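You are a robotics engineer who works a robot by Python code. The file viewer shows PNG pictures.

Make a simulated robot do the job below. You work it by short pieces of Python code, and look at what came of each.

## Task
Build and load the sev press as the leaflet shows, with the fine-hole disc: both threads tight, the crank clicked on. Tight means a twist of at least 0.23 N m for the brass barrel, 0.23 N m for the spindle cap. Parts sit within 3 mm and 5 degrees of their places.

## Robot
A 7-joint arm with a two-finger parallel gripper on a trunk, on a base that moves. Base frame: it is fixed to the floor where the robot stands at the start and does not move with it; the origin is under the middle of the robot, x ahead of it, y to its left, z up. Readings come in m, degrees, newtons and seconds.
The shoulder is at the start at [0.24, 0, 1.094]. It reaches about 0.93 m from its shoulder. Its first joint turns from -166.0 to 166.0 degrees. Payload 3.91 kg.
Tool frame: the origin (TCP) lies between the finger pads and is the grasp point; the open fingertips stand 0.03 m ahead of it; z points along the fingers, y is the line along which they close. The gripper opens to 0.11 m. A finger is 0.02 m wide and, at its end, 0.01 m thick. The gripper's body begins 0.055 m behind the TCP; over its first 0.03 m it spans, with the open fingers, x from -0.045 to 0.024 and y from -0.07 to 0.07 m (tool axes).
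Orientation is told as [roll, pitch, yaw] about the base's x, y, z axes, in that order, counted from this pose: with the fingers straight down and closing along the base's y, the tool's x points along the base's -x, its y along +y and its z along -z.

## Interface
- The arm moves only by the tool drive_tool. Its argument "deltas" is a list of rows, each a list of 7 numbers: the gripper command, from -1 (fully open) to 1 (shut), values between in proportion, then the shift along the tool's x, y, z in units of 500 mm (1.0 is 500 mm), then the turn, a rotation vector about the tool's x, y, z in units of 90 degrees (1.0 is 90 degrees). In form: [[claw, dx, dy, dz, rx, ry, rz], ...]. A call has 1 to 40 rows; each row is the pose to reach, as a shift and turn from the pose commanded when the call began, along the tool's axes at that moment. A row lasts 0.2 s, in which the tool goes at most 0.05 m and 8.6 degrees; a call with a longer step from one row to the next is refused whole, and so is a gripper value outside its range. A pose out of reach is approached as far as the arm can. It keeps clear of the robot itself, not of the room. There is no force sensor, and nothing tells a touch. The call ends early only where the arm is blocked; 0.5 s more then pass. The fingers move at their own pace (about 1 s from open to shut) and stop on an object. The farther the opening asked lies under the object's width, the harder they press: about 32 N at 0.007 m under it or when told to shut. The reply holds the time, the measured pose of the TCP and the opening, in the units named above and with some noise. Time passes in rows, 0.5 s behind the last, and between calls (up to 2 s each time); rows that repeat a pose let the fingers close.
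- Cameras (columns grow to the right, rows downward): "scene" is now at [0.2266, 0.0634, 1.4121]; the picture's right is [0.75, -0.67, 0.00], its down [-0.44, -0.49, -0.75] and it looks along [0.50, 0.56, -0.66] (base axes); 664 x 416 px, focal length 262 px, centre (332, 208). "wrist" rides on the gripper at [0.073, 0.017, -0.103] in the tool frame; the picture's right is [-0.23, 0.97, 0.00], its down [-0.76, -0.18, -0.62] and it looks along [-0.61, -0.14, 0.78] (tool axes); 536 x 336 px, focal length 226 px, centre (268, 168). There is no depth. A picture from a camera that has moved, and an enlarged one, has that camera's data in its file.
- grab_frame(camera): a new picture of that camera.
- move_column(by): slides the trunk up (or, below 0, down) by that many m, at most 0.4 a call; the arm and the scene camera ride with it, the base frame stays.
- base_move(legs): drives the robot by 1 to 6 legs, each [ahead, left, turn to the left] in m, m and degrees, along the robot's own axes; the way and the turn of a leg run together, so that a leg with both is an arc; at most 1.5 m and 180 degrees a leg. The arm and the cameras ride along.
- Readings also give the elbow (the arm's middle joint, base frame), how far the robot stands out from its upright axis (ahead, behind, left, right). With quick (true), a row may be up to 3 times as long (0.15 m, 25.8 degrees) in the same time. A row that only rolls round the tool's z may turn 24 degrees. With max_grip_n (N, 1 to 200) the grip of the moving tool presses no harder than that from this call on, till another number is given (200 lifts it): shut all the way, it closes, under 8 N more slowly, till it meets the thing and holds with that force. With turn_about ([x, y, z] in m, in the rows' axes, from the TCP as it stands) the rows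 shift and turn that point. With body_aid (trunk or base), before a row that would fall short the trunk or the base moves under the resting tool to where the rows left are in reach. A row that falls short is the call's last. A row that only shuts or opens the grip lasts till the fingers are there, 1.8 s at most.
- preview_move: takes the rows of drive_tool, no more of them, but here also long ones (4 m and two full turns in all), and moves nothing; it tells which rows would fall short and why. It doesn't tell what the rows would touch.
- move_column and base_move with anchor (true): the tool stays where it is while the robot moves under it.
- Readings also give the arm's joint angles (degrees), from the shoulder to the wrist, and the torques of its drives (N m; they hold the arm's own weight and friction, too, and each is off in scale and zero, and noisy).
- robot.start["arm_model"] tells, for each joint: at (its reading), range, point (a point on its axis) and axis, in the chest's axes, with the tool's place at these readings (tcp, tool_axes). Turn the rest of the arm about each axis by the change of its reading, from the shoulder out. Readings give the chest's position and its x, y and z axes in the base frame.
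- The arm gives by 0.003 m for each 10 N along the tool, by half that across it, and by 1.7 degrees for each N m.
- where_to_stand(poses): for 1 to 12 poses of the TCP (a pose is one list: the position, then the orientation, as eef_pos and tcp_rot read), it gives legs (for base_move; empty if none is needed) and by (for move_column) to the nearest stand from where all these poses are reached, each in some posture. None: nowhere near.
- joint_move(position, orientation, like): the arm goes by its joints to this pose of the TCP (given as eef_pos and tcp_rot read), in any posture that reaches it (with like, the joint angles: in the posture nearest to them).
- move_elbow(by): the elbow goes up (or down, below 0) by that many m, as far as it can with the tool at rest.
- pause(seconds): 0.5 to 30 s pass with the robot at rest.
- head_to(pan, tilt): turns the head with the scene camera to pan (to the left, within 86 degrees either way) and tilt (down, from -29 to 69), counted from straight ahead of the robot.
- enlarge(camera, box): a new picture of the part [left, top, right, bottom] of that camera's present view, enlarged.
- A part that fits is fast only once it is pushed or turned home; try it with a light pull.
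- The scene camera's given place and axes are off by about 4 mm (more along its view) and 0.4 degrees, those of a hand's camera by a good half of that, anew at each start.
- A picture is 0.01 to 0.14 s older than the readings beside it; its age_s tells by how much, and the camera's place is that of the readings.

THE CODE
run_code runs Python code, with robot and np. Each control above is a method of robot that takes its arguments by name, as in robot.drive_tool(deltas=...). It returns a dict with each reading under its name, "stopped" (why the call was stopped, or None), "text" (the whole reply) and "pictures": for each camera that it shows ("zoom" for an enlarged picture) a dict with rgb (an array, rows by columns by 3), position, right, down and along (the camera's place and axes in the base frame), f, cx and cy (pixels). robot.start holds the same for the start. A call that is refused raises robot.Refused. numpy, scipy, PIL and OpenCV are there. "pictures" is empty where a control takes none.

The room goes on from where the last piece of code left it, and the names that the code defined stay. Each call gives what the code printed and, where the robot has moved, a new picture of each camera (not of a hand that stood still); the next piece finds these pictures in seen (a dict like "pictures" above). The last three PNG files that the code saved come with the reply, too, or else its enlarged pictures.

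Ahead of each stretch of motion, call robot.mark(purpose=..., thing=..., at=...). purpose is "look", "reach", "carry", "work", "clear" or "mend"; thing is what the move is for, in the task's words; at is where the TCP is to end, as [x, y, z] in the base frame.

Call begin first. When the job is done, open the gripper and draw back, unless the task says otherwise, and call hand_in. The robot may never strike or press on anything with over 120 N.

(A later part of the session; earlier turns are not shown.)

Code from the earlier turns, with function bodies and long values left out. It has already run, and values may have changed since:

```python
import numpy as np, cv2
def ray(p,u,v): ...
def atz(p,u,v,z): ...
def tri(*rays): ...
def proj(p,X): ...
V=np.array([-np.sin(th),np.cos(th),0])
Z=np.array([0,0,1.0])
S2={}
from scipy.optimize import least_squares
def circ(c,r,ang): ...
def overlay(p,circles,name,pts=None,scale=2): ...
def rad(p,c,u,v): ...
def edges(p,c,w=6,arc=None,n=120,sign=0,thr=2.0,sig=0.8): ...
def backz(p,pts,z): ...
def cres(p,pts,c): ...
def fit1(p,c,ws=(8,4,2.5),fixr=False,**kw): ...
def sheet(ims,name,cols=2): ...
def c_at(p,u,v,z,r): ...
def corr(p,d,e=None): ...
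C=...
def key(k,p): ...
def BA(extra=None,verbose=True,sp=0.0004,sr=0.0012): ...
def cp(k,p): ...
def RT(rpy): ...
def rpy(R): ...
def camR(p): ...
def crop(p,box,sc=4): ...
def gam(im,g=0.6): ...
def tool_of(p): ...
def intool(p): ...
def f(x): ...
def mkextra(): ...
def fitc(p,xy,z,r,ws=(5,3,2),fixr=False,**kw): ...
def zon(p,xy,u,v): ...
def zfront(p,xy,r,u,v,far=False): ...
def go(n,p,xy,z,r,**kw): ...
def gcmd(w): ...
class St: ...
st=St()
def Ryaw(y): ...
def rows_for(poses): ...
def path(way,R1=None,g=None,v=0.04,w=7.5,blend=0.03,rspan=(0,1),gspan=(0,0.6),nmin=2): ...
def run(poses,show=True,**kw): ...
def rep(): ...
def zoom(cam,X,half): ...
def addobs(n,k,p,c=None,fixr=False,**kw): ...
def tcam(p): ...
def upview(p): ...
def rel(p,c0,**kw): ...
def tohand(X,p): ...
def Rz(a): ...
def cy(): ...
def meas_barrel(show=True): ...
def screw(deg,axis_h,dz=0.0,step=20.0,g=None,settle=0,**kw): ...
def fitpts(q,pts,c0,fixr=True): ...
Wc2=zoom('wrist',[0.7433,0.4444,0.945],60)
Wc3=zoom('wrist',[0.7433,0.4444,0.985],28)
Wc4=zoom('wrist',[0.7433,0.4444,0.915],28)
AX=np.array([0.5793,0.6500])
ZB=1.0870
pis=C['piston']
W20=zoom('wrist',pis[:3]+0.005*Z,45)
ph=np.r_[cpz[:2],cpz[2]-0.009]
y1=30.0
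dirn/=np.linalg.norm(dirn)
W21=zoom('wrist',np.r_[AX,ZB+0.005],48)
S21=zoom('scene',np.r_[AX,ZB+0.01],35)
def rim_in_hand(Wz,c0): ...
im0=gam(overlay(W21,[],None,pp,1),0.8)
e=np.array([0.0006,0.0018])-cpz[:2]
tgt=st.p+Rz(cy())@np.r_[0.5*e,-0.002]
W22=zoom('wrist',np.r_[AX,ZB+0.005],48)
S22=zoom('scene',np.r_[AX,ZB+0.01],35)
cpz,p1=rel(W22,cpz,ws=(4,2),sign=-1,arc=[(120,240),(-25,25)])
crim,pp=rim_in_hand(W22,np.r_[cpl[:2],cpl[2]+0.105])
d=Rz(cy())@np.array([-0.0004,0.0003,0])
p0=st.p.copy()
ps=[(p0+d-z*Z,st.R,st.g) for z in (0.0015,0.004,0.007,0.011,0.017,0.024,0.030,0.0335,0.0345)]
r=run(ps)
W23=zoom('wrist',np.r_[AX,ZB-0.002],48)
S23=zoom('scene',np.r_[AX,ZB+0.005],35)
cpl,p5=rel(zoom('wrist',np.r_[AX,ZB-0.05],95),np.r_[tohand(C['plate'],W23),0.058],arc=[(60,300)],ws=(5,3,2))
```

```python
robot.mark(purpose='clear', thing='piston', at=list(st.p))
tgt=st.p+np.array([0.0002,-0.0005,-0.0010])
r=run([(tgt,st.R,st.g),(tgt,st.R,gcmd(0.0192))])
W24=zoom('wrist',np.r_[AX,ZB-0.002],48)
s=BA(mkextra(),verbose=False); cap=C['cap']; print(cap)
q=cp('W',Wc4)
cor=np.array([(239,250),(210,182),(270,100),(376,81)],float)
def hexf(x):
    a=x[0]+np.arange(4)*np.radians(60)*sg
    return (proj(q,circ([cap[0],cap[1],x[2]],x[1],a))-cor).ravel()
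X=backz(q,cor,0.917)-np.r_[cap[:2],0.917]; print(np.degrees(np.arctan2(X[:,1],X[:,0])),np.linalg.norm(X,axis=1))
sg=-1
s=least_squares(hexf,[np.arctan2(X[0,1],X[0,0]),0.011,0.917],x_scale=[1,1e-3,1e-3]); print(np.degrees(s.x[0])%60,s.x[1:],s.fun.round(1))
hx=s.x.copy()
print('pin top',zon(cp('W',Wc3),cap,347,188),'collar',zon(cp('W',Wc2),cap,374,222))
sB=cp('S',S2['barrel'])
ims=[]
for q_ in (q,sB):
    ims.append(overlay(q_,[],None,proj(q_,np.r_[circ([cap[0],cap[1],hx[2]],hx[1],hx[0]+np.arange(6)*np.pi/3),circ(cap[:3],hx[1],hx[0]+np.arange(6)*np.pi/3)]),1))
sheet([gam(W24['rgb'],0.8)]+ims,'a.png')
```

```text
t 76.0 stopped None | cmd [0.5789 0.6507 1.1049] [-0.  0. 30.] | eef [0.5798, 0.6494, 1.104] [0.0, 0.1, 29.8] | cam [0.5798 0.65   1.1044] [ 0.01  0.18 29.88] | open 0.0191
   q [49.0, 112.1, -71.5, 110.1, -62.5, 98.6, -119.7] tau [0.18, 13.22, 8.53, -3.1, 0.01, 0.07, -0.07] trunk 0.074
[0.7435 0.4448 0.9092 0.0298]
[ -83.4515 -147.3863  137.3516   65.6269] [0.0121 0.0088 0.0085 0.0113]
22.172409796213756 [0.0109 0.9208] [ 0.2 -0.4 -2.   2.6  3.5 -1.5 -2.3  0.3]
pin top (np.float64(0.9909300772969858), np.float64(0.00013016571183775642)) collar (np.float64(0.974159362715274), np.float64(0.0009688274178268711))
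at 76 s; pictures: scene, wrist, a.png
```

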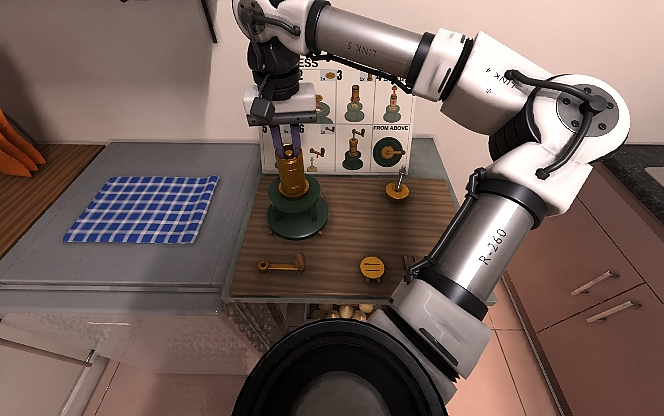

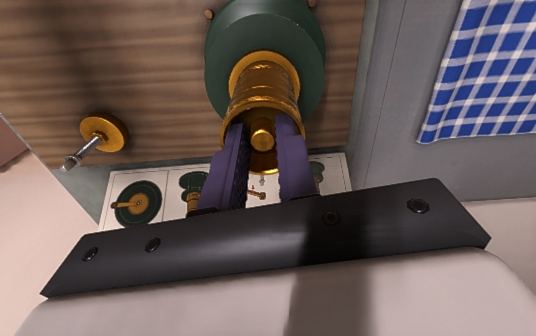

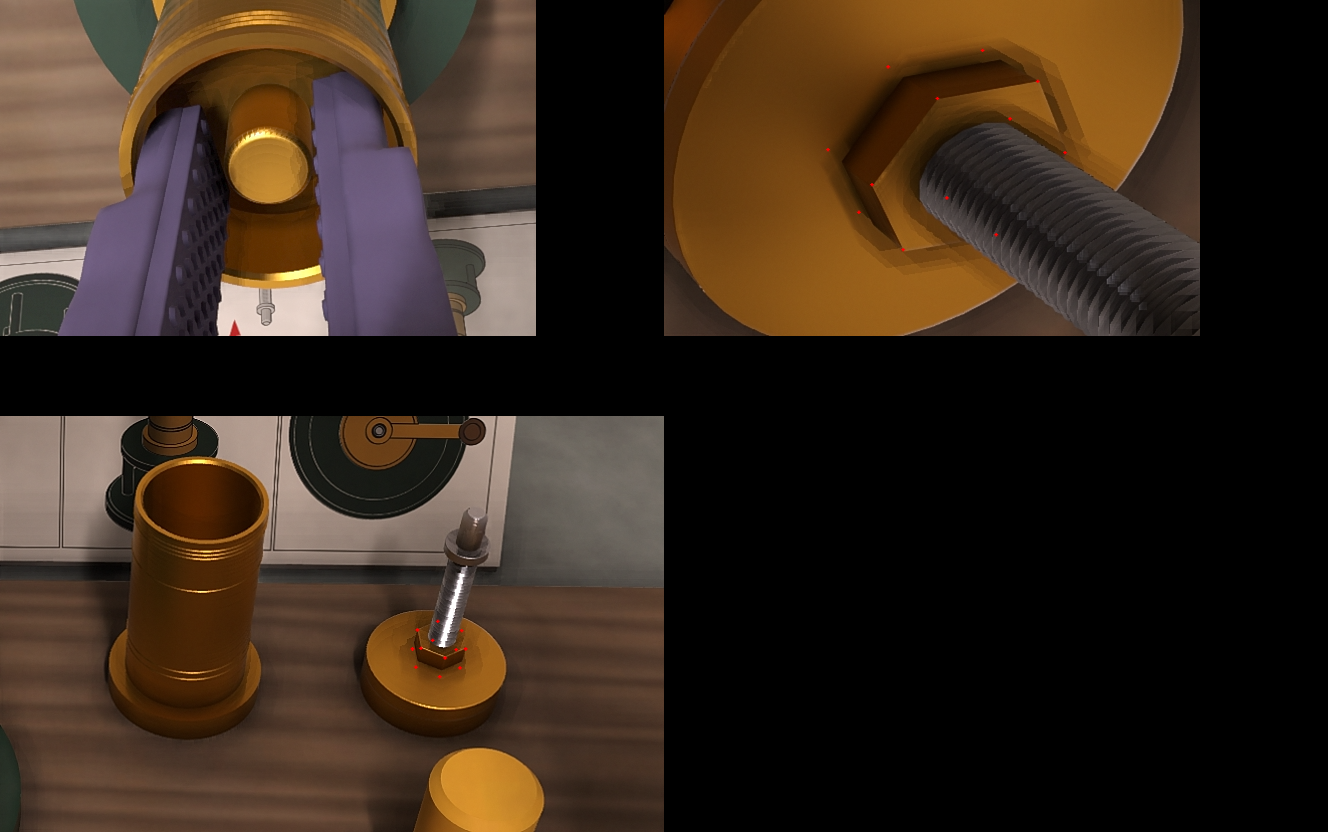

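```python
q=cp('W',Wc2); q3=cp('W',Wc3)
c1,p1,_=fitc(q3,cap,0.9755,0.009,ws=(12,6,3),arc=[(150,330)],sign=-1); print('collar top',c1)
c2,p2,_=fitc(q3,cap,0.991,0.0035,ws=(10,5,3),sign=-1); print('pin top face',c2)
c3,p3,_=fitc(sB,cap,0.9755,0.009,ws=(4,2),arc=[(90,310)]); print('collar S',c3)
# pin outline
for uv in [(138,119),(245,39),(270,223),(393,130)]:
    print(uv,zon(q3,cap,*uv))
sheet([overlay(q3,[c1,c2,[cap[0],cap[1],c1[2],0.005],[cap[0],cap[1],0.9885,0.005]],None,None,2),gam(crop(sB,(430,80,510,170),6))],'a.png')
```

```text
collar top [0.7435 0.4448 0.975  0.009 ]
pin top face [0.7435 0.4448 0.991  0.0034]
collar S [0.7435 0.4448 0.9749 0.0089]
(138, 119) (np.float64(0.9737297259521689), np.float64(0.004685387457911208))
(245, 39) (np.float64(0.9740767176117254), np.float64(0.004839737464695263))
(270, 223) (np.float64(0.9897118963679472), np.float64(0.004894008445848163))
(393, 130) (np.float64(0.9892661176981916), np.float64(0.0050045578661317295))
at 76 s; pictures: none, as the robot has not moved
```

View /workdir/runs/start0/a.png

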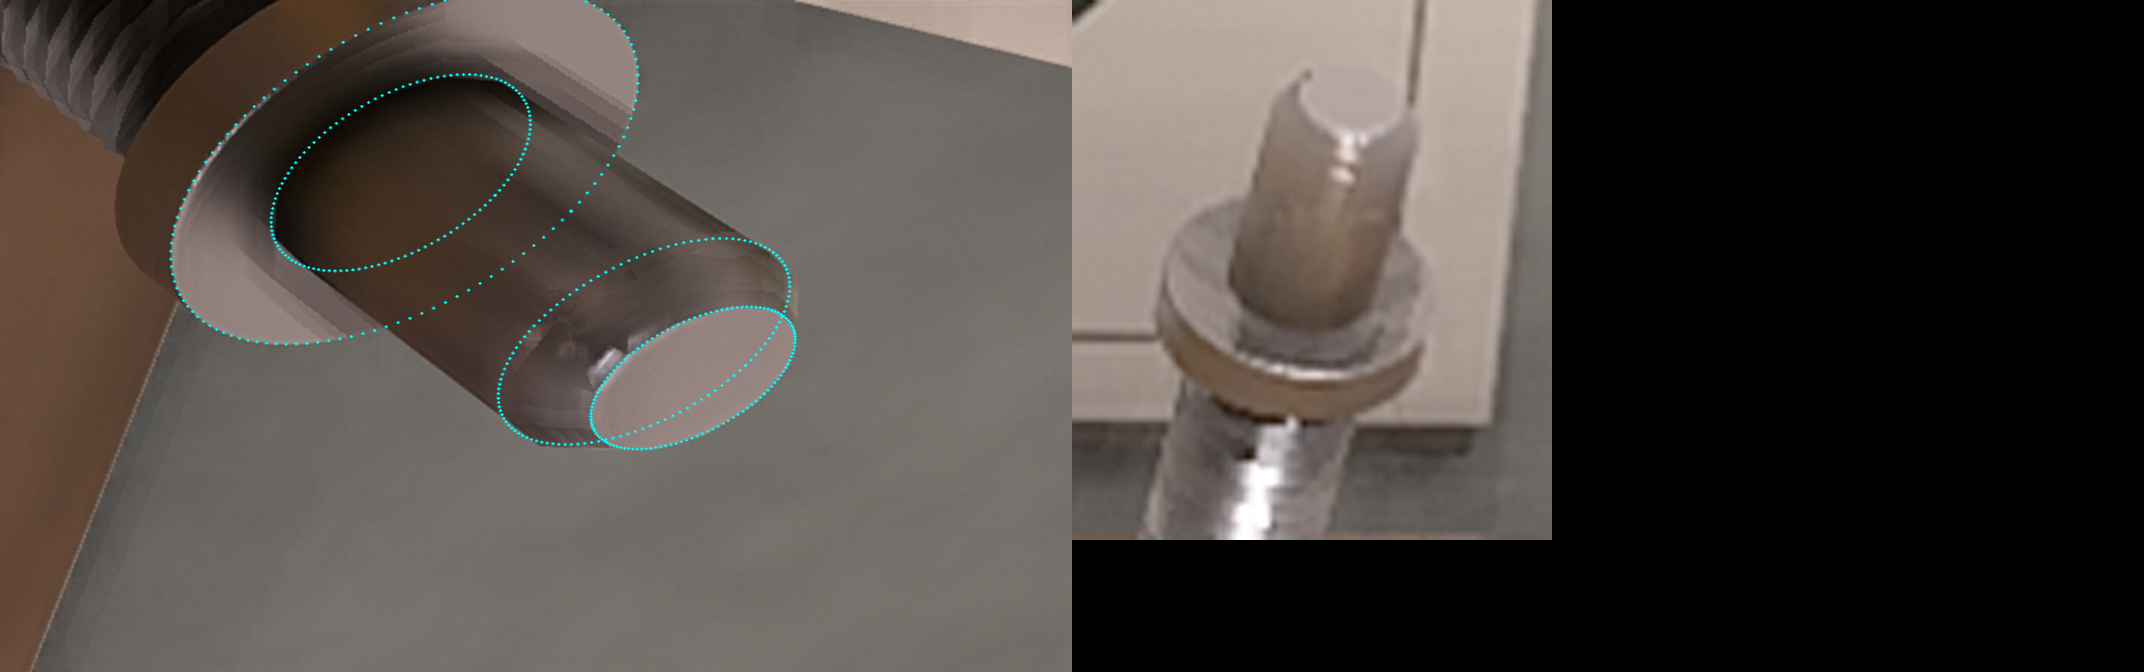

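```python
tgt=np.r_[cap[:2],0.9470]
robot.mark(purpose='reach', thing='spindle cap', at=list(tgt-0.003*Z))
p0=st.p.copy(); g0=st.g
pre=[(p0+z*Z,st.R,g0) for z in (0.004,0.014)]
st_p=st.p; st.p=pre[-1][0]
ps=path([np.r_[p0[:2],1.16],np.r_[cap[:2]+0.015*V[:2],1.11],np.r_[cap[:2],1.04],tgt],Ryaw(22.5),gcmd(0.042),v=0.038,blend=0.03,rspan=(0.2,0.7),gspan=(0.22,0.6))
st.p=st_p
ps=pre+ps; ps.append(ps[-1])
print(len(ps),robot.preview_move(deltas=rows_for(ps))['text'])
print([ (round(p[2],3),round(g,2)) for p,_,g in ps[:8]])
r=run(ps)
W25=zoom('wrist',np.r_[cap[:2],0.92],55)
S25=zoom('scene',np.r_[cap[:2],0.94],35)
S25b=zoom('scene',np.r_[AX,ZB],35)
cc,p1=rel(W25,np.r_[tohand(cap,W25),0.0298],ws=(8,4,2),sign=-1,arc=[(110,250),(-30,30)])
sheet([gam(overlay(W25,[],None,p1,1),0.8),S25['rgb'],S25b['rgb']],'b.png')
```

```text
19 every row is in reach
[(np.float64(1.109), 0.65), (np.float64(1.119), 0.65), (np.float64(1.123), 0.65), (np.float64(1.137), 0.65), (np.float64(1.154), 0.65), (np.float64(1.151), 0.24), (np.float64(1.144), 0.24), (np.float64(1.137), 0.24)]
t 80.2 stopped None | cmd [0.7435 0.4448 0.947 ] [ 0.   0.  22.5] | eef [0.7426, 0.4434, 0.9448] [-0.2, 0.1, 22.8] | cam [0.7431 0.4437 0.9459] [-0.22  0.14 22.85] | open 0.042
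   q [70.6, 96.8, -87.1, 101.7, -82.9, 91.6, -148.1] tau [0.28, 16.94, 9.86, -0.84, 0.01, 0.08, -0.04] trunk 0.074
in hand frame [  0.9469   0.5729 -36.5016] 57 0.118
at 80 s; pictures: scene, wrist, b.png
```

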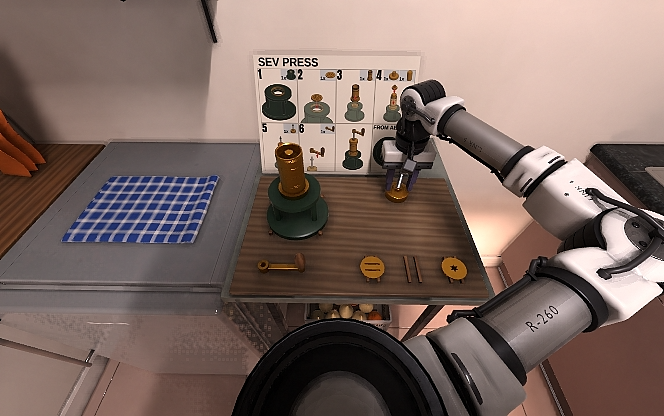

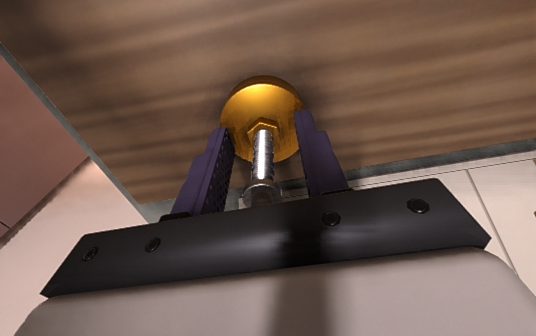

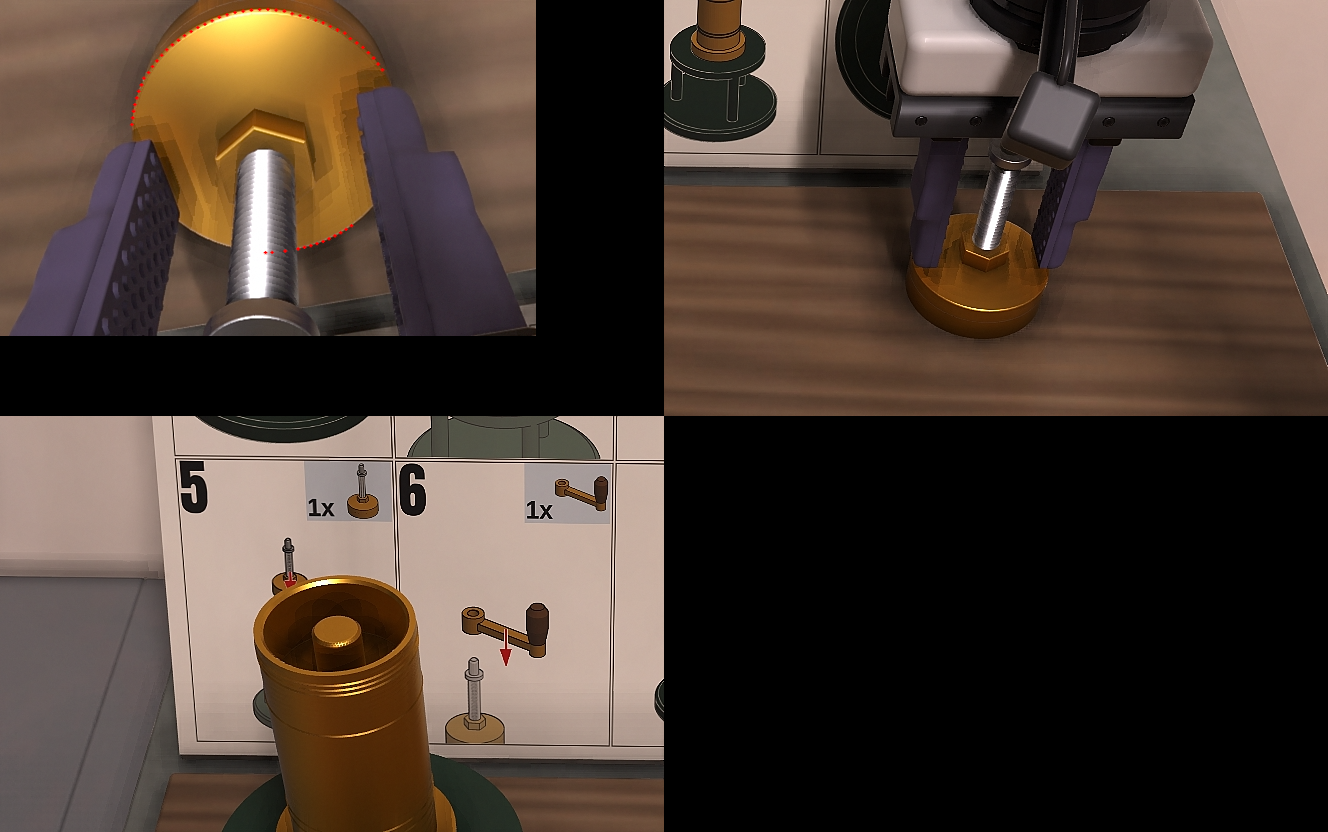

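```python
tgt=st.p+Rz(cy())@np.array([0.0003,0.0002,-0.0027])
r=run([(tgt,st.R,gcmd(0.03)),(tgt,st.R,gcmd(0.03)),(tgt,st.R,1.0)],max_grip_n=200)
W26=zoom('wrist',np.r_[cap[:2],0.915],55)
S26=zoom('scene',np.r_[cap[:2],0.94],35)
cc,p1=rel(W26,np.r_[0,0,-0.035,0.0298],ws=(8,4,2),sign=-1,arc=[(100,260)])
sheet([gam(overlay(W26,[],None,p1,1),0.8),S26['rgb']],'b.png')
```

```text
t 81.2 stopped None | cmd [0.7437 0.4451 0.9443] [ 0.   0.  22.5] | eef [0.7435, 0.4436, 0.9439] [0.0, 0.0, 22.3] | cam [0.7438 0.4444 0.945 ] [-0.09  0.09 22.39] | open 0.0211
   q [70.6, 96.7, -87.2, 101.7, -83.0, 91.5, -147.5] tau [0.47, 16.03, 8.79, -0.61, -0.05, 0.04, -0.04] trunk 0.074
in hand frame [  0.226    0.0297 -34.6376] 53 0.112
at 81 s; pictures: scene, wrist, b.png
```

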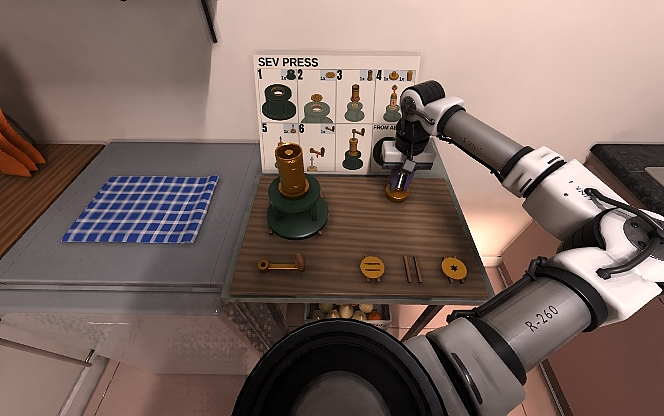

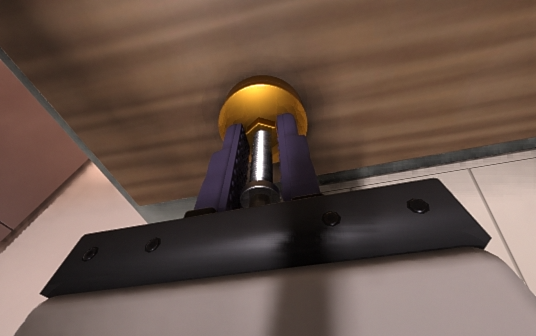

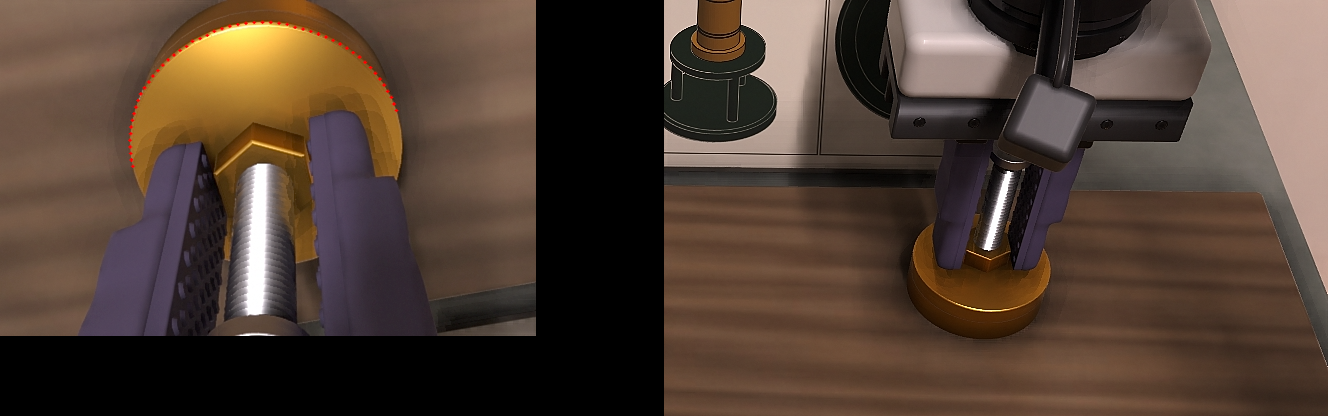

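```python
r=robot.pause(seconds=0.5); print(r['clock'],r['opening'],r['joint torques'])
W27=zoom('wrist',np.r_[cap[:2],0.918],28)
```

```text
81.7 0.0211 [0.28, 15.65, 8.83, -0.75, -0.06, 0.05, -0.04]
at 82 s; pictures: scene, wrist, 335_zoom.png
```

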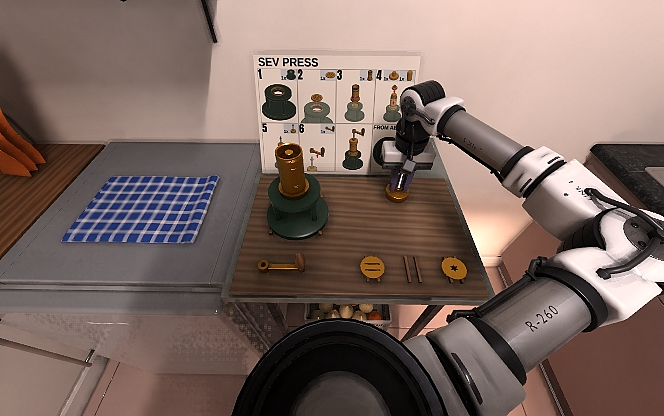

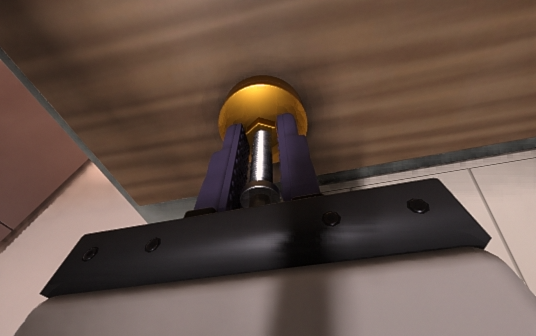

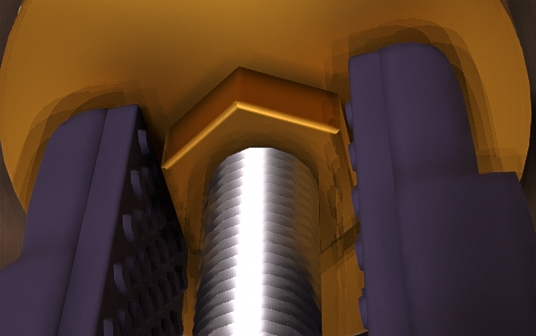

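```python
ch=np.array([0.0002,0,-0.0520]); y1=67.0
AX=np.array([0.5792,0.6503])
tgt=np.r_[AX,ZB+0.008]-Rz(y1)@ch
robot.mark(purpose='carry', thing='spindle cap', at=[AX[0],AX[1],float(tgt[2]-0.011)])
dirn=(AX-st.p[:2]);dirn/=np.linalg.norm(dirn)
ps=path([np.r_[st.p[:2],1.02],np.r_[st.p[:2]+0.09*dirn,1.168],np.r_[tgt[:2],1.168],tgt],Ryaw(y1),v=0.035,blend=0.06,rspan=(0.25,0.9))
ps+= [ps[-1]]
print(len(ps),robot.preview_move(deltas=rows_for(ps))['text'])
r=run(ps)
def meas_cap(show=True,zc=-0.035):
    Wz=zoom('wrist',np.r_[AX,ZB-0.02],85); Wy=zoom('wrist',np.r_[AX,ZB+0.012],55); Sz=zoom('scene',np.r_[AX,ZB+0.012],35)
    cc,p1=rel(Wy,np.r_[0,0,zc,0.0298],ws=(8,4,2),sign=-1,arc=[(80,140),(220,280)])
    cpl,p3=rel(Wz,np.r_[tohand(C['plate'],Wz),0.058],arc=[(70,290)],ws=(6,3,2))
    print('cap edge over plate (wrist) mm',round((cc[2]-cpl[2])*1000,2))
    if show: sheet([overlay(Wy,[],None,p1,1),Sz['rgb']],'b.png')
    return cc,cpl,Wz,Sz
cc,cpl,Wz,Sz=meas_cap()
```

```text
17 every row is in reach
t 85.5 stopped None | cmd [0.5791 0.6501 1.147 ] [-0.  0. 67.] | eef [0.5794, 0.65, 1.1459] [-0.2, 0.3, 66.8] | cam [0.5797 0.6508 1.1469] [-0.22  0.28 66.9 ] | open 0.0211
   q [47.5, 113.3, -66.9, 105.6, -60.6, 104.1, -156.9] tau [0.13, 14.07, 9.13, -4.11, 0.02, 0.15, -0.07] trunk 0.074
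in hand frame [  0.162   0.005 -34.751] 26 0.079
in hand frame [   0.8914    0.3046 -165.4421] 44 0.083
cap edge over plate (wrist) mm 130.69
at 85 s; pictures: scene, wrist, b.png
```

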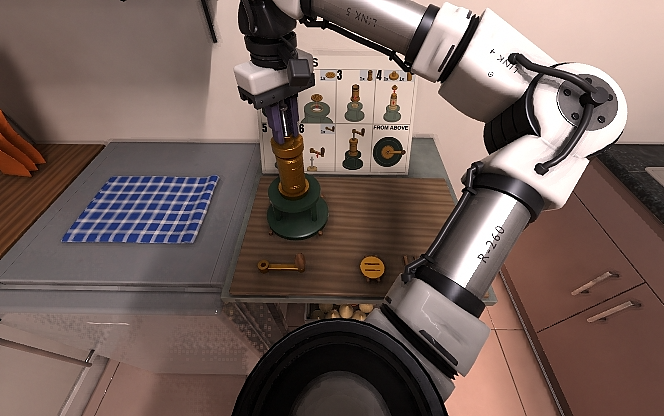

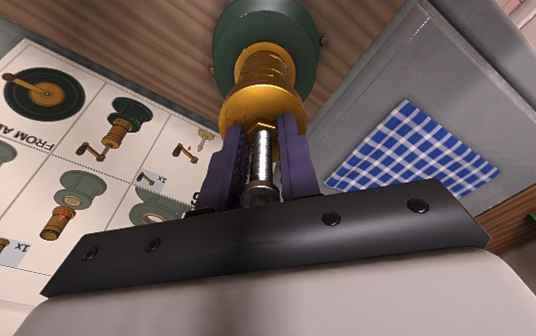

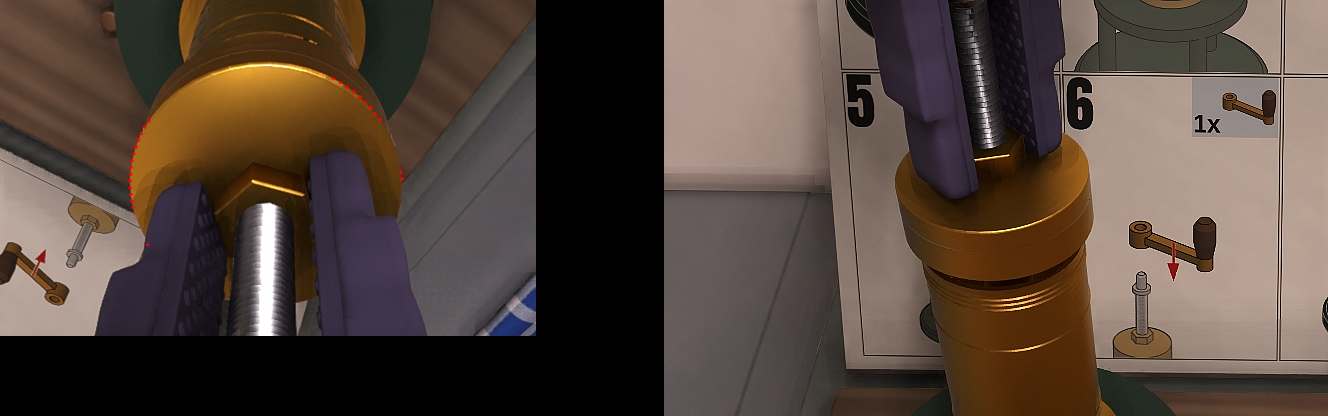

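```python
p0=st.p.copy()
ps=[(p0-z*Z,st.R,st.g) for z in (0.002,0.0055,0.009,0.012,0.0145,0.0155)]
r=run(ps)
cc,cpl,Wz,Sz=meas_cap()
```

```text
t 86.7 stopped None | cmd [0.5791 0.6501 1.1315] [-0.  0. 67.] | eef [0.5797, 0.6497, 1.1324] [-0.1, 0.2, 66.8] | cam [0.5793 0.6501 1.1329] [-0.1   0.09 66.75] | open 0.0211
   q [47.8, 112.2, -67.8, 107.1, -61.6, 103.1, -156.4] tau [0.85, 12.04, 6.24, -2.11, -0.04, 0.45, -0.08] trunk 0.074
in hand frame [  0.2152   0.0278 -34.8969] 29 0.075
in hand frame [   0.4023    0.2998 -152.3972] 44 0.06
cap edge over plate (wrist) mm 117.5
at 87 s; pictures: scene, wrist, b.png
```

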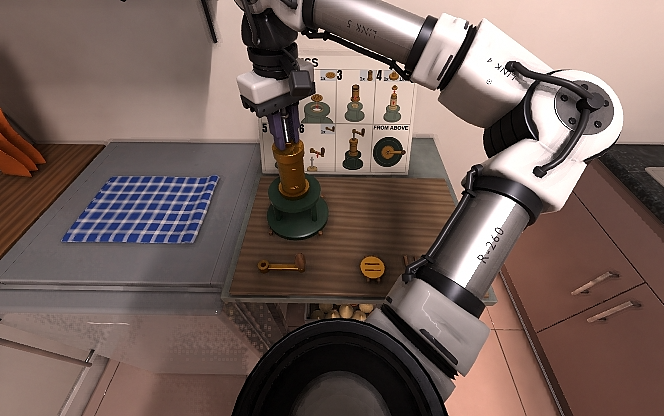

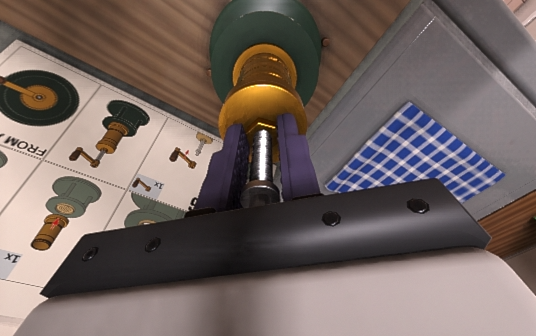

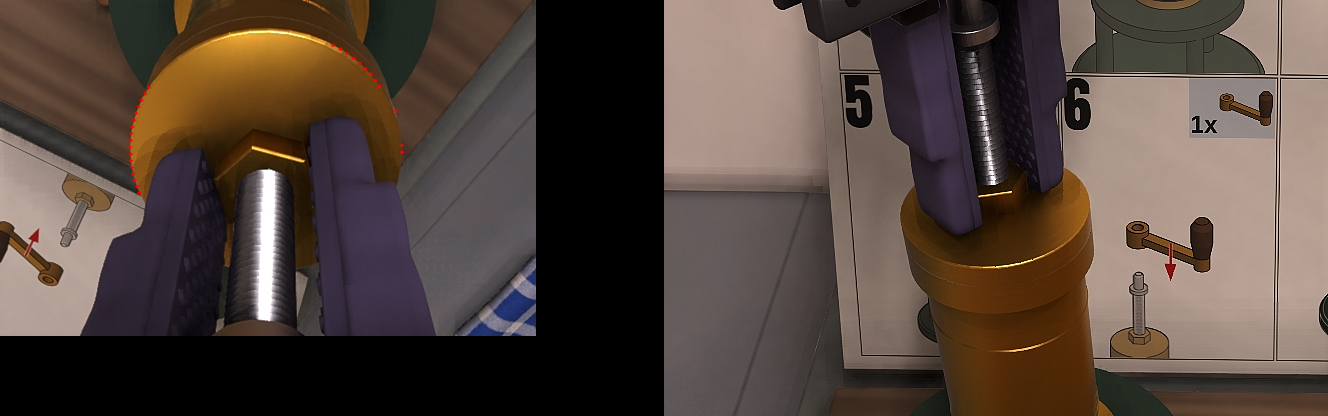

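```python
def cap_scene(Sz,z0):
    q=cp('S',Sz)
    a,pa,_=fitc(q,C['plate'],z0-0.0172,0.0298,fixr=True,arc=[(160,250)],ws=(6,2))
    b,pb,_=fitc(q,C['plate'],z0,0.0298,fixr=True,arc=[(100,140),(270,310)],ws=(6,2))
    g_,pg,_=fitc(q,C['plate'],ZB-0.0215,0.0255,fixr=True,arc=[(170,240)],ws=(8,2),sign=0)
    print('cap bottom',round(a[2],4),'edge',round(b[2],4),'barrel band',round(g_[2],4),'diff',round((a[2]-g_[2])*1000,2)); return np.r_[pa,pb,pg]
pp=cap_scene(Sz,1.0995); im0=overlay(Sz,[],None,pp,1)
robot.mark(purpose='work', thing='spindle cap', at=list(st.p-0.0018*Z))
r=screw(320,[0.0002,0],dz=-0.0018,step=22)
cc,cpl,Wz,Sz=meas_cap(False)
pp=cap_scene(Sz,1.0977)
Wn=zoom('wrist',np.r_[AX,ZB+0.018],35)
sheet([im0,overlay(Sz,[],None,pp,1),Wn['rgb']],'b.png')
```

```text
cap bottom 1.0807 edge 1.0983 barrel band 1.0618 diff 18.9
t 90.5 stopped None | cmd [0.5793 0.6501 1.1297] [  0.   0. 107.] | eef [0.5808, 0.6498, 1.1313] [-0.1, 0.0, 107.4] | cam [0.58   0.6505 1.1327] [  0.16  -0.01 107.44] | open 0.0211
   q [50.7, 118.9, -72.3, 107.5, -57.1, 96.3, 159.3] tau [0.54, 11.72, 6.3, -3.3, -0.03, 0.49, -0.02] trunk 0.074
in hand frame [  0.2414  -0.0509 -34.8324] 35 0.071
in hand frame [  -0.1855    0.2557 -150.4164] 46 0.065
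cap edge over plate (wrist) mm 115.58
cap bottom 1.0788 edge 1.096 barrel band 1.0617 diff 17.05
at 90 s; pictures: scene, wrist, b.png
```

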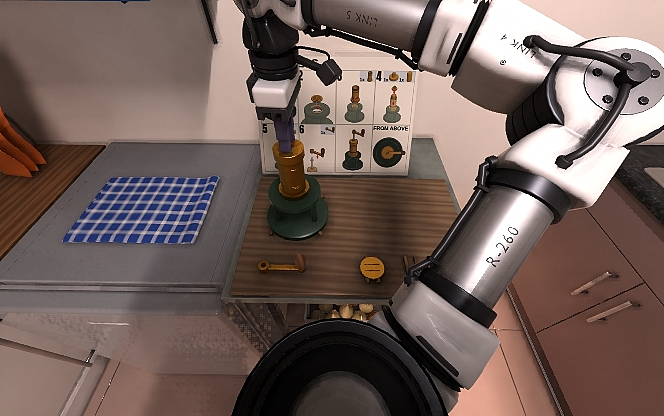

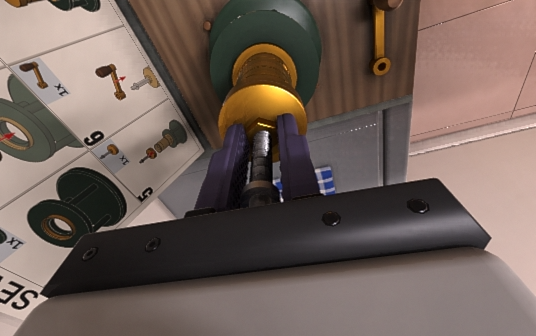

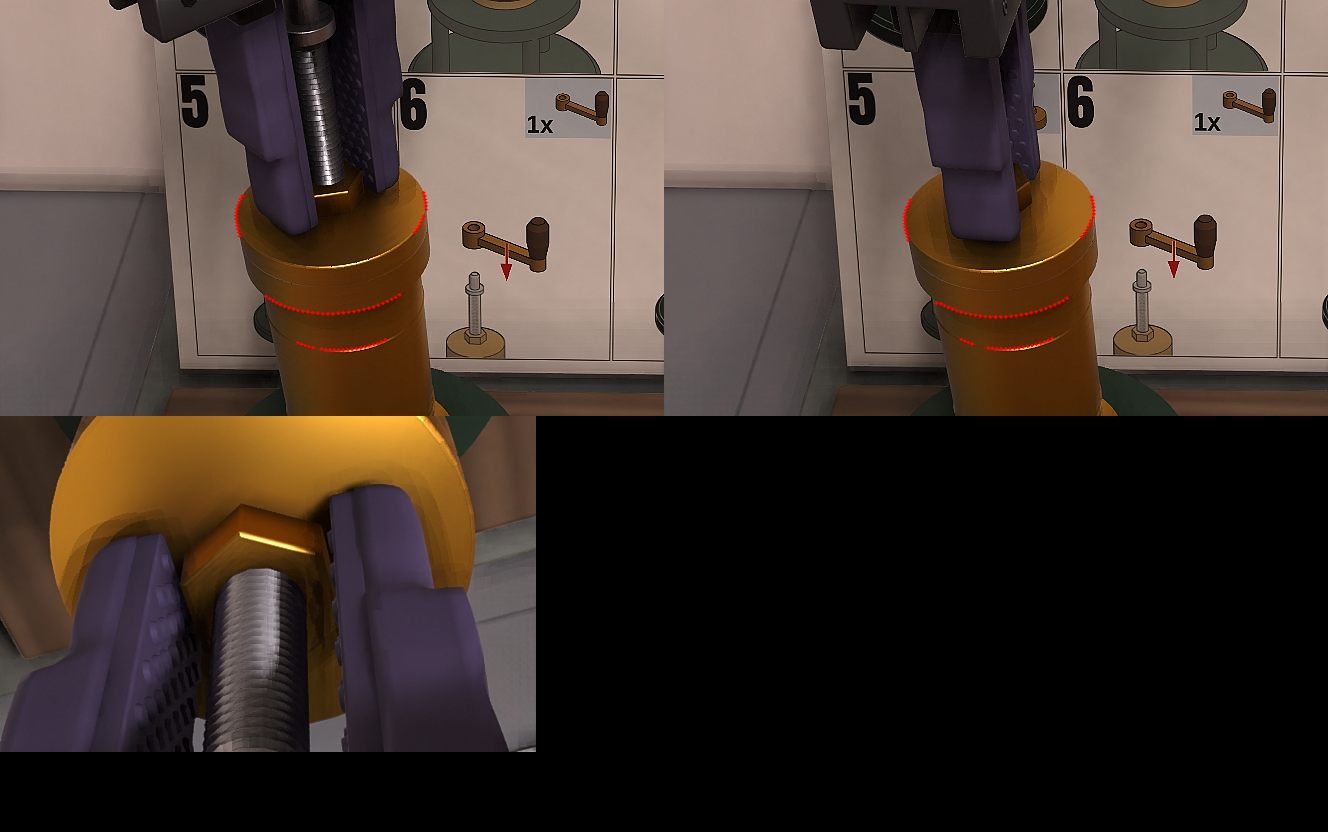

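```python
g=gcmd(0.036)
up=st.p+0.0020*Z+np.array([0.0001,0.0001,0])
r=run([(st.p+0.0012*Z,st.R,g),(up,st.R,g)],show=False)
r=screw(-300,[0,0],step=23.5,settle=1)
cc,cpl,Wz,Sz=meas_cap(False)
Wn=zoom('wrist',np.r_[AX,ZB+0.018],35)
sheet([Sz['rgb'],Wn['rgb']],'b.png')
```

```text
t 95.2 stopped None | cmd [0.5794 0.6502 1.1317] [-0.  0. 47.] | eef [0.5798, 0.6485, 1.1299] [0.0, 0.0, 47.1] | cam [0.5791 0.6481 1.1303] [-0.02  0.09 47.02] | open 0.0364
   q [46.7, 109.0, -66.1, 107.6, -63.8, 105.5, -135.1] tau [0.69, 13.94, 8.26, -2.93, -0.06, 0.12, 0.01] trunk 0.074
in hand frame [  0.6329   0.3955 -33.208 ] 17 0.116
in hand frame [   0.6359    0.3279 -149.7506] 38 0.065
cap edge over plate (wrist) mm 116.54
at 95 s; pictures: scene, wrist, b.png
```

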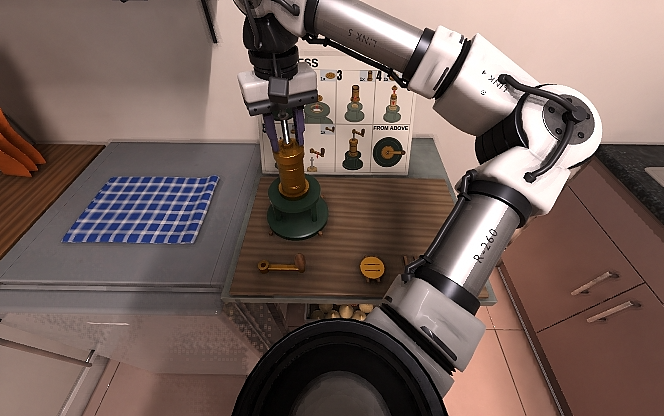

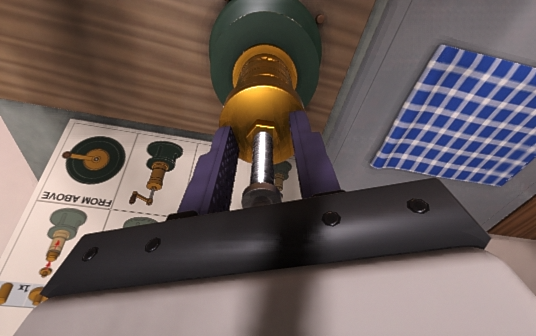

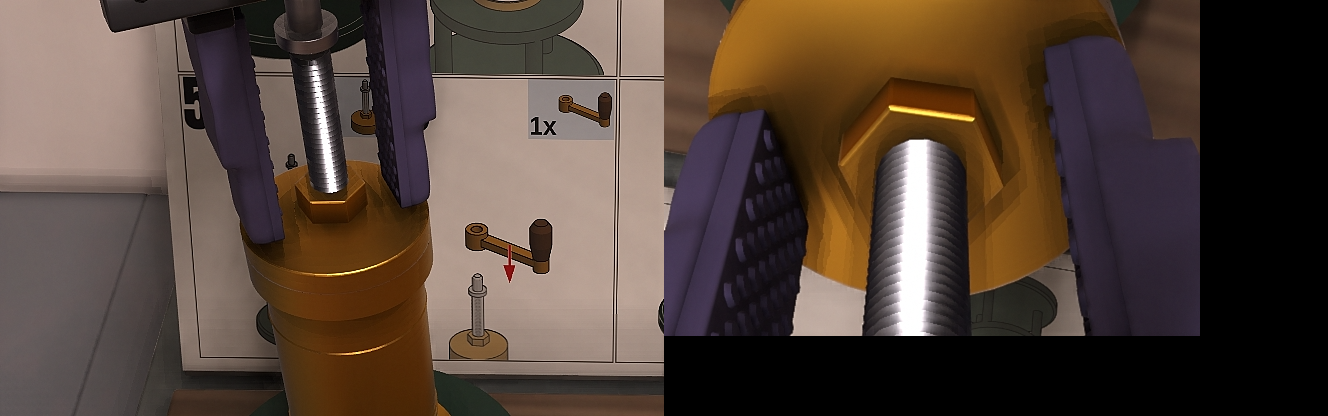

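```python
tgt=st.p+Rz(cy())@np.array([0.0002,0.0002,0.0003])
r=run([(tgt,st.R,st.g),(tgt,st.R,1.0)])
Wn0=zoom('wrist',np.r_[AX,ZB+0.018],35)
r=screw(296,[0.0002,0],dz=-0.0028,step=22)
cc,cpl,Wz,Sz=meas_cap(False)
pp=cap_scene(Sz,1.0948)
Wn=zoom('wrist',np.r_[AX,ZB+0.016],35)
S_after4=zoom('scene',[0.579,0.65,0.93],42)
sheet([Wn0['rgb'],Wn['rgb'],overlay(Sz,[],None,pp,1),S_after4['rgb']],'b.png')
```

```text
t 96.1 stopped None | cmd [0.5793 0.6505 1.132 ] [-0.  0. 47.] | eef [0.5791, 0.6493, 1.1317] [-0.1, -0.1, 47.0] | cam [0.5798 0.6498 1.1315] [-0.1  -0.   46.94] | open 0.0213
   q [46.7, 109.0, -66.0, 107.6, -63.8, 105.5, -134.9] tau [0.51, 13.87, 7.12, -2.63, -0.06, 0.41, -0.02] trunk 0.074
t 99.7 stopped None | cmd [0.5796 0.6505 1.1292] [  0.   0. 111.] | eef [0.5798, 0.6491, 1.1296] [0.0, 0.2, 110.8] | cam [0.5795 0.6498 1.13  ] [  0.05   0.18 110.72] | open 0.0213
   q [50.3, 117.9, -71.7, 107.5, -57.8, 97.2, 156.4] tau [0.37, 12.04, 6.06, -2.97, 0.16, 0.0, -0.03] trunk 0.074
in hand frame [  0.9338  -0.0745 -34.7921] 37 0.077
in hand frame [   0.9426   -0.045  -148.7725] 45 0.066
cap edge over plate (wrist) mm 113.98
cap bottom 1.0772 edge 1.0944 barrel band 1.0675 diff 9.71
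at 100 s; pictures: scene, wrist, b.png
```

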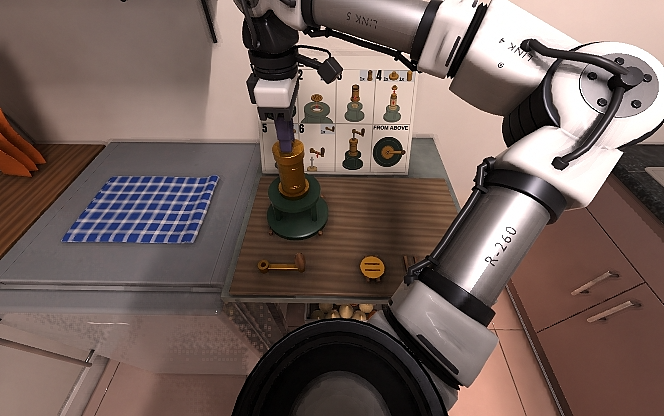

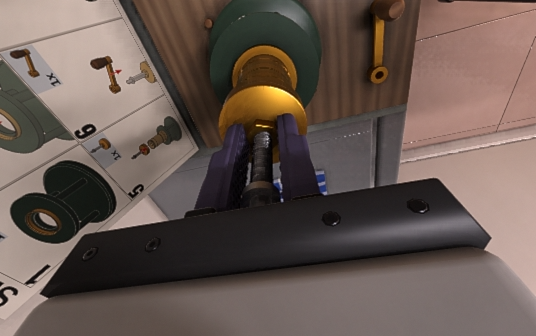

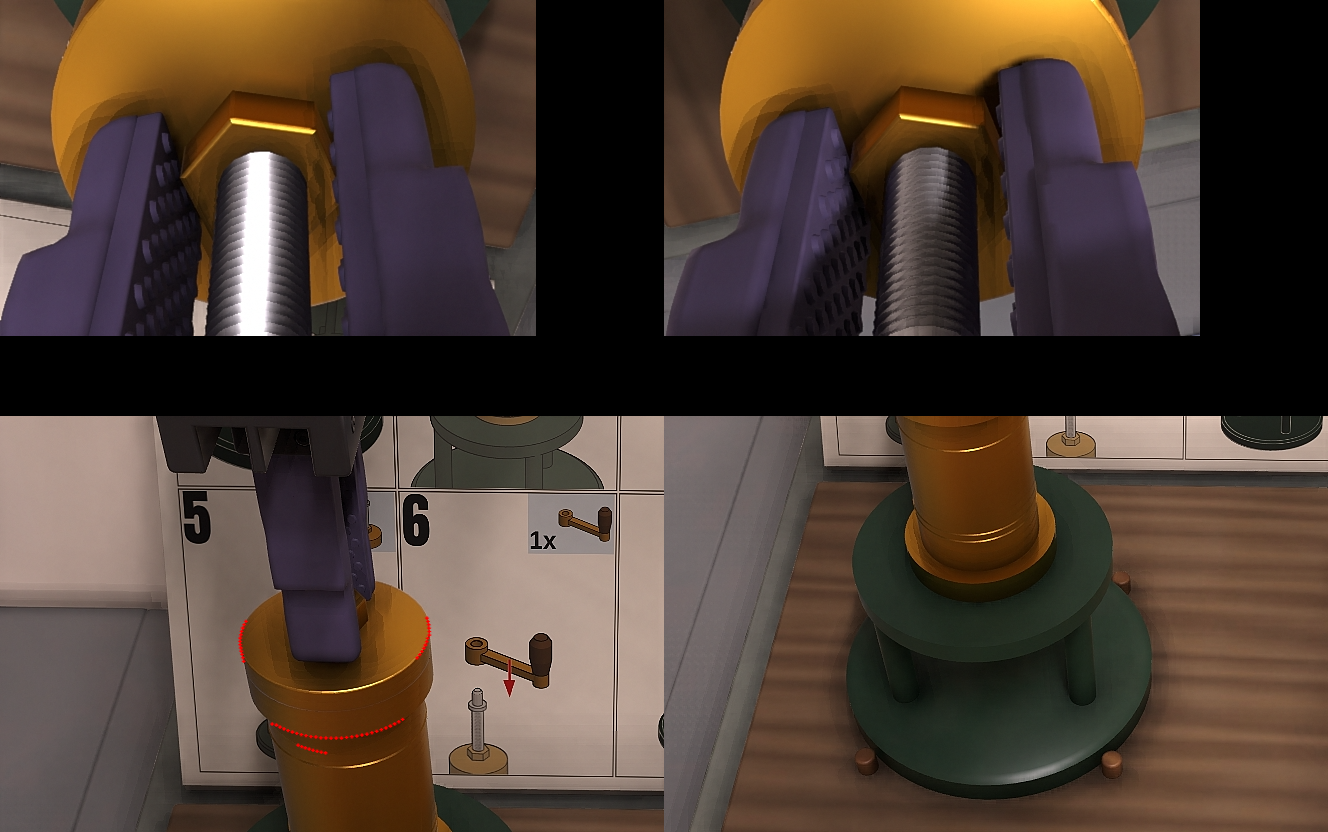

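```python
g=gcmd(0.036)
up=np.r_[0.5793,0.6503,st.p[2]+0.0022]
r=run([(st.p+0.0008*Z,st.R,g),(up,st.R,g)],show=False)
r=screw(-192,[0,0],step=23.5)
tgt=st.p-0.0012*Z
r=run([(tgt,st.R,st.g),(tgt,st.R,1.0)])
Wn0=zoom('wrist',np.r_[AX,ZB+0.016],35)
cc,cpl,Wz,Sz=meas_cap(False)
r=screw(100,[float(np.clip(cc[0],-0.001,0.001)),0],dz=-0.0018,step=20)
cc,cpl,Wz,Sz=meas_cap(False)
pp=cap_scene(Sz,1.0940)
Wn=zoom('wrist',np.r_[AX,ZB+0.016],35)
S_after4=zoom('scene',[0.579,0.65,0.93],42)
sheet([Wn0['rgb'],Wn['rgb'],overlay(Sz,[],None,pp,1),S_after4['rgb']],'b.png')
```

```text
t 103.0 stopped None | cmd [0.5793 0.6503 1.1314] [  0.   0. -57.] | eef [0.5789, 0.6491, 1.1294] [-0.1, -0.3, -56.9] | cam [0.5792 0.6499 1.1306] [  0.04  -0.2  -56.79] | open 0.0363
   q [46.7, 109.1, -66.3, 107.7, -63.9, 105.3, -31.2] tau [-0.34, 13.66, 8.57, -3.23, -0.09, 0.08, 0.02] trunk 0.074
t 103.9 stopped None | cmd [0.5793 0.6503 1.1302] [  0.   0. -57.] | eef [0.5793, 0.6494, 1.129] [0.1, -0.1, -56.9] | cam [0.5796 0.6504 1.1303] [  0.12  -0.14 -56.94] | open 0.0215
   q [46.7, 109.0, -66.3, 107.8, -63.9, 105.2, -31.0] tau [0.08, 13.89, 7.52, -2.6, 0.22, 0.24, -0.03] trunk 0.074
in hand frame [  0.8736   0.0844 -36.1719] 38 0.062
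in hand frame [  -0.2155   -0.3207 -148.8455] 40 0.085
cap edge over plate (wrist) mm 112.67
t 105.5 stopped None | cmd [0.5806 0.6499 1.1284] [   0.    0. -157.] | eef [0.5803, 0.6513, 1.1298] [-0.2, 0.1, -157.0] | cam [0.5815 0.6505 1.1288] [  -0.03    0.14 -157.06] | open 0.0216
   q [49.5, 115.4, -70.4, 107.6, -59.5, 99.0, 65.5] tau [1.28, 12.43, 6.06, -2.81, -0.2, 0.51, 0.2] trunk 0.074
in hand frame [  1.222   -0.6705 -33.8681] 21 0.052
in hand frame [   1.3489    0.3592 -148.3305] 44 0.058
cap edge over plate (wrist) mm 114.46
cap bottom 1.0767 edge 1.0941 barrel band 1.0669 diff 9.8
at 106 s; pictures: scene, wrist, b.png
```

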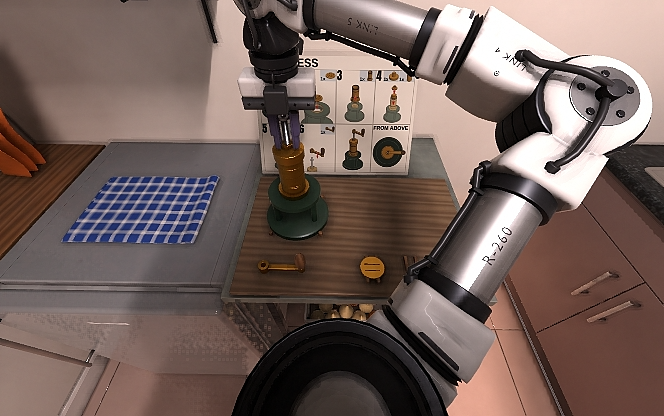

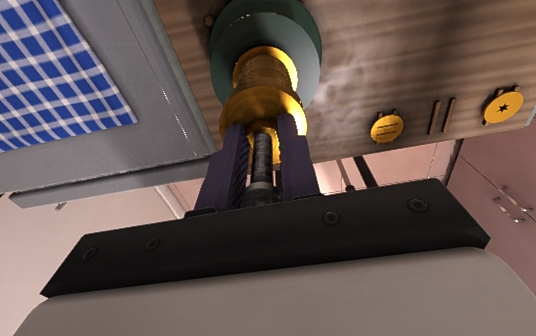

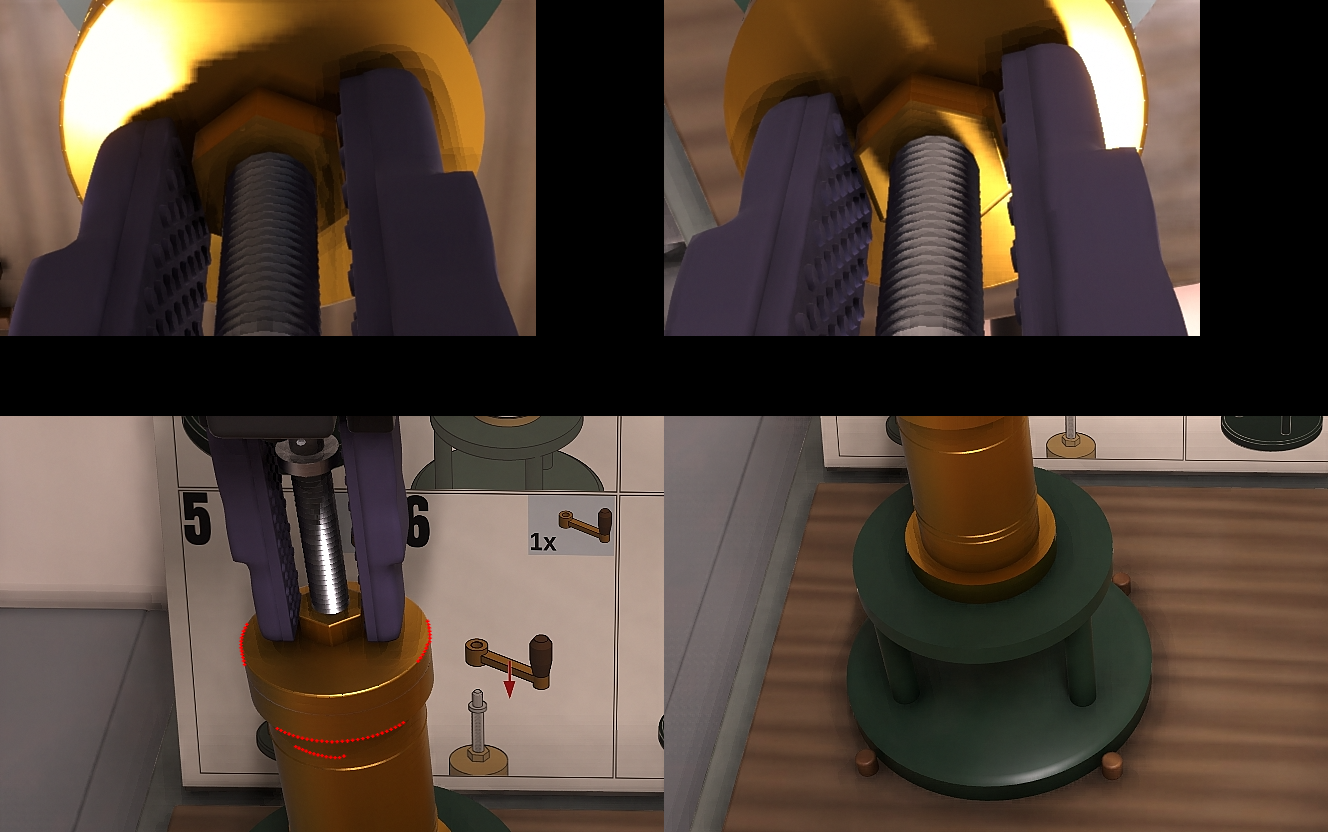

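```python
Sh0=zoom('scene',np.r_[AX,ZB+0.015],30)
r=screw(12,[0.0009,0],dz=-0.0003,step=4.7)
Sh1=zoom('scene',np.r_[AX,ZB+0.015],30)
Wn1=zoom('wrist',np.r_[AX,ZB+0.016],35)
S_after5=zoom('scene',[0.579,0.65,0.93],42)
sheet([gam(crop(Sh0,(240,110,420,290),3),0.7),gam(crop(Sh1,(240,110,420,290),3),0.7),gam(Wn['rgb'],0.7),gam(Wn1['rgb'],0.7),S_after4['rgb'],S_after5['rgb']],'b.png')
```

```text
t 106.5 stopped None | cmd [0.5806 0.6497 1.1281] [   0.    0. -169.] | eef [0.5807, 0.6512, 1.1297] [-0.2, 0.2, -168.6] | cam [0.5811 0.6503 1.1299] [  -0.03    0.23 -168.68] | open 0.0215
   q [48.8, 113.8, -69.3, 107.5, -60.7, 100.7, 77.9] tau [1.06, 11.7, 6.52, -2.04, 0.27, 0.62, 0.28] trunk 0.074
at 107 s; pictures: scene, wrist, b.png
```

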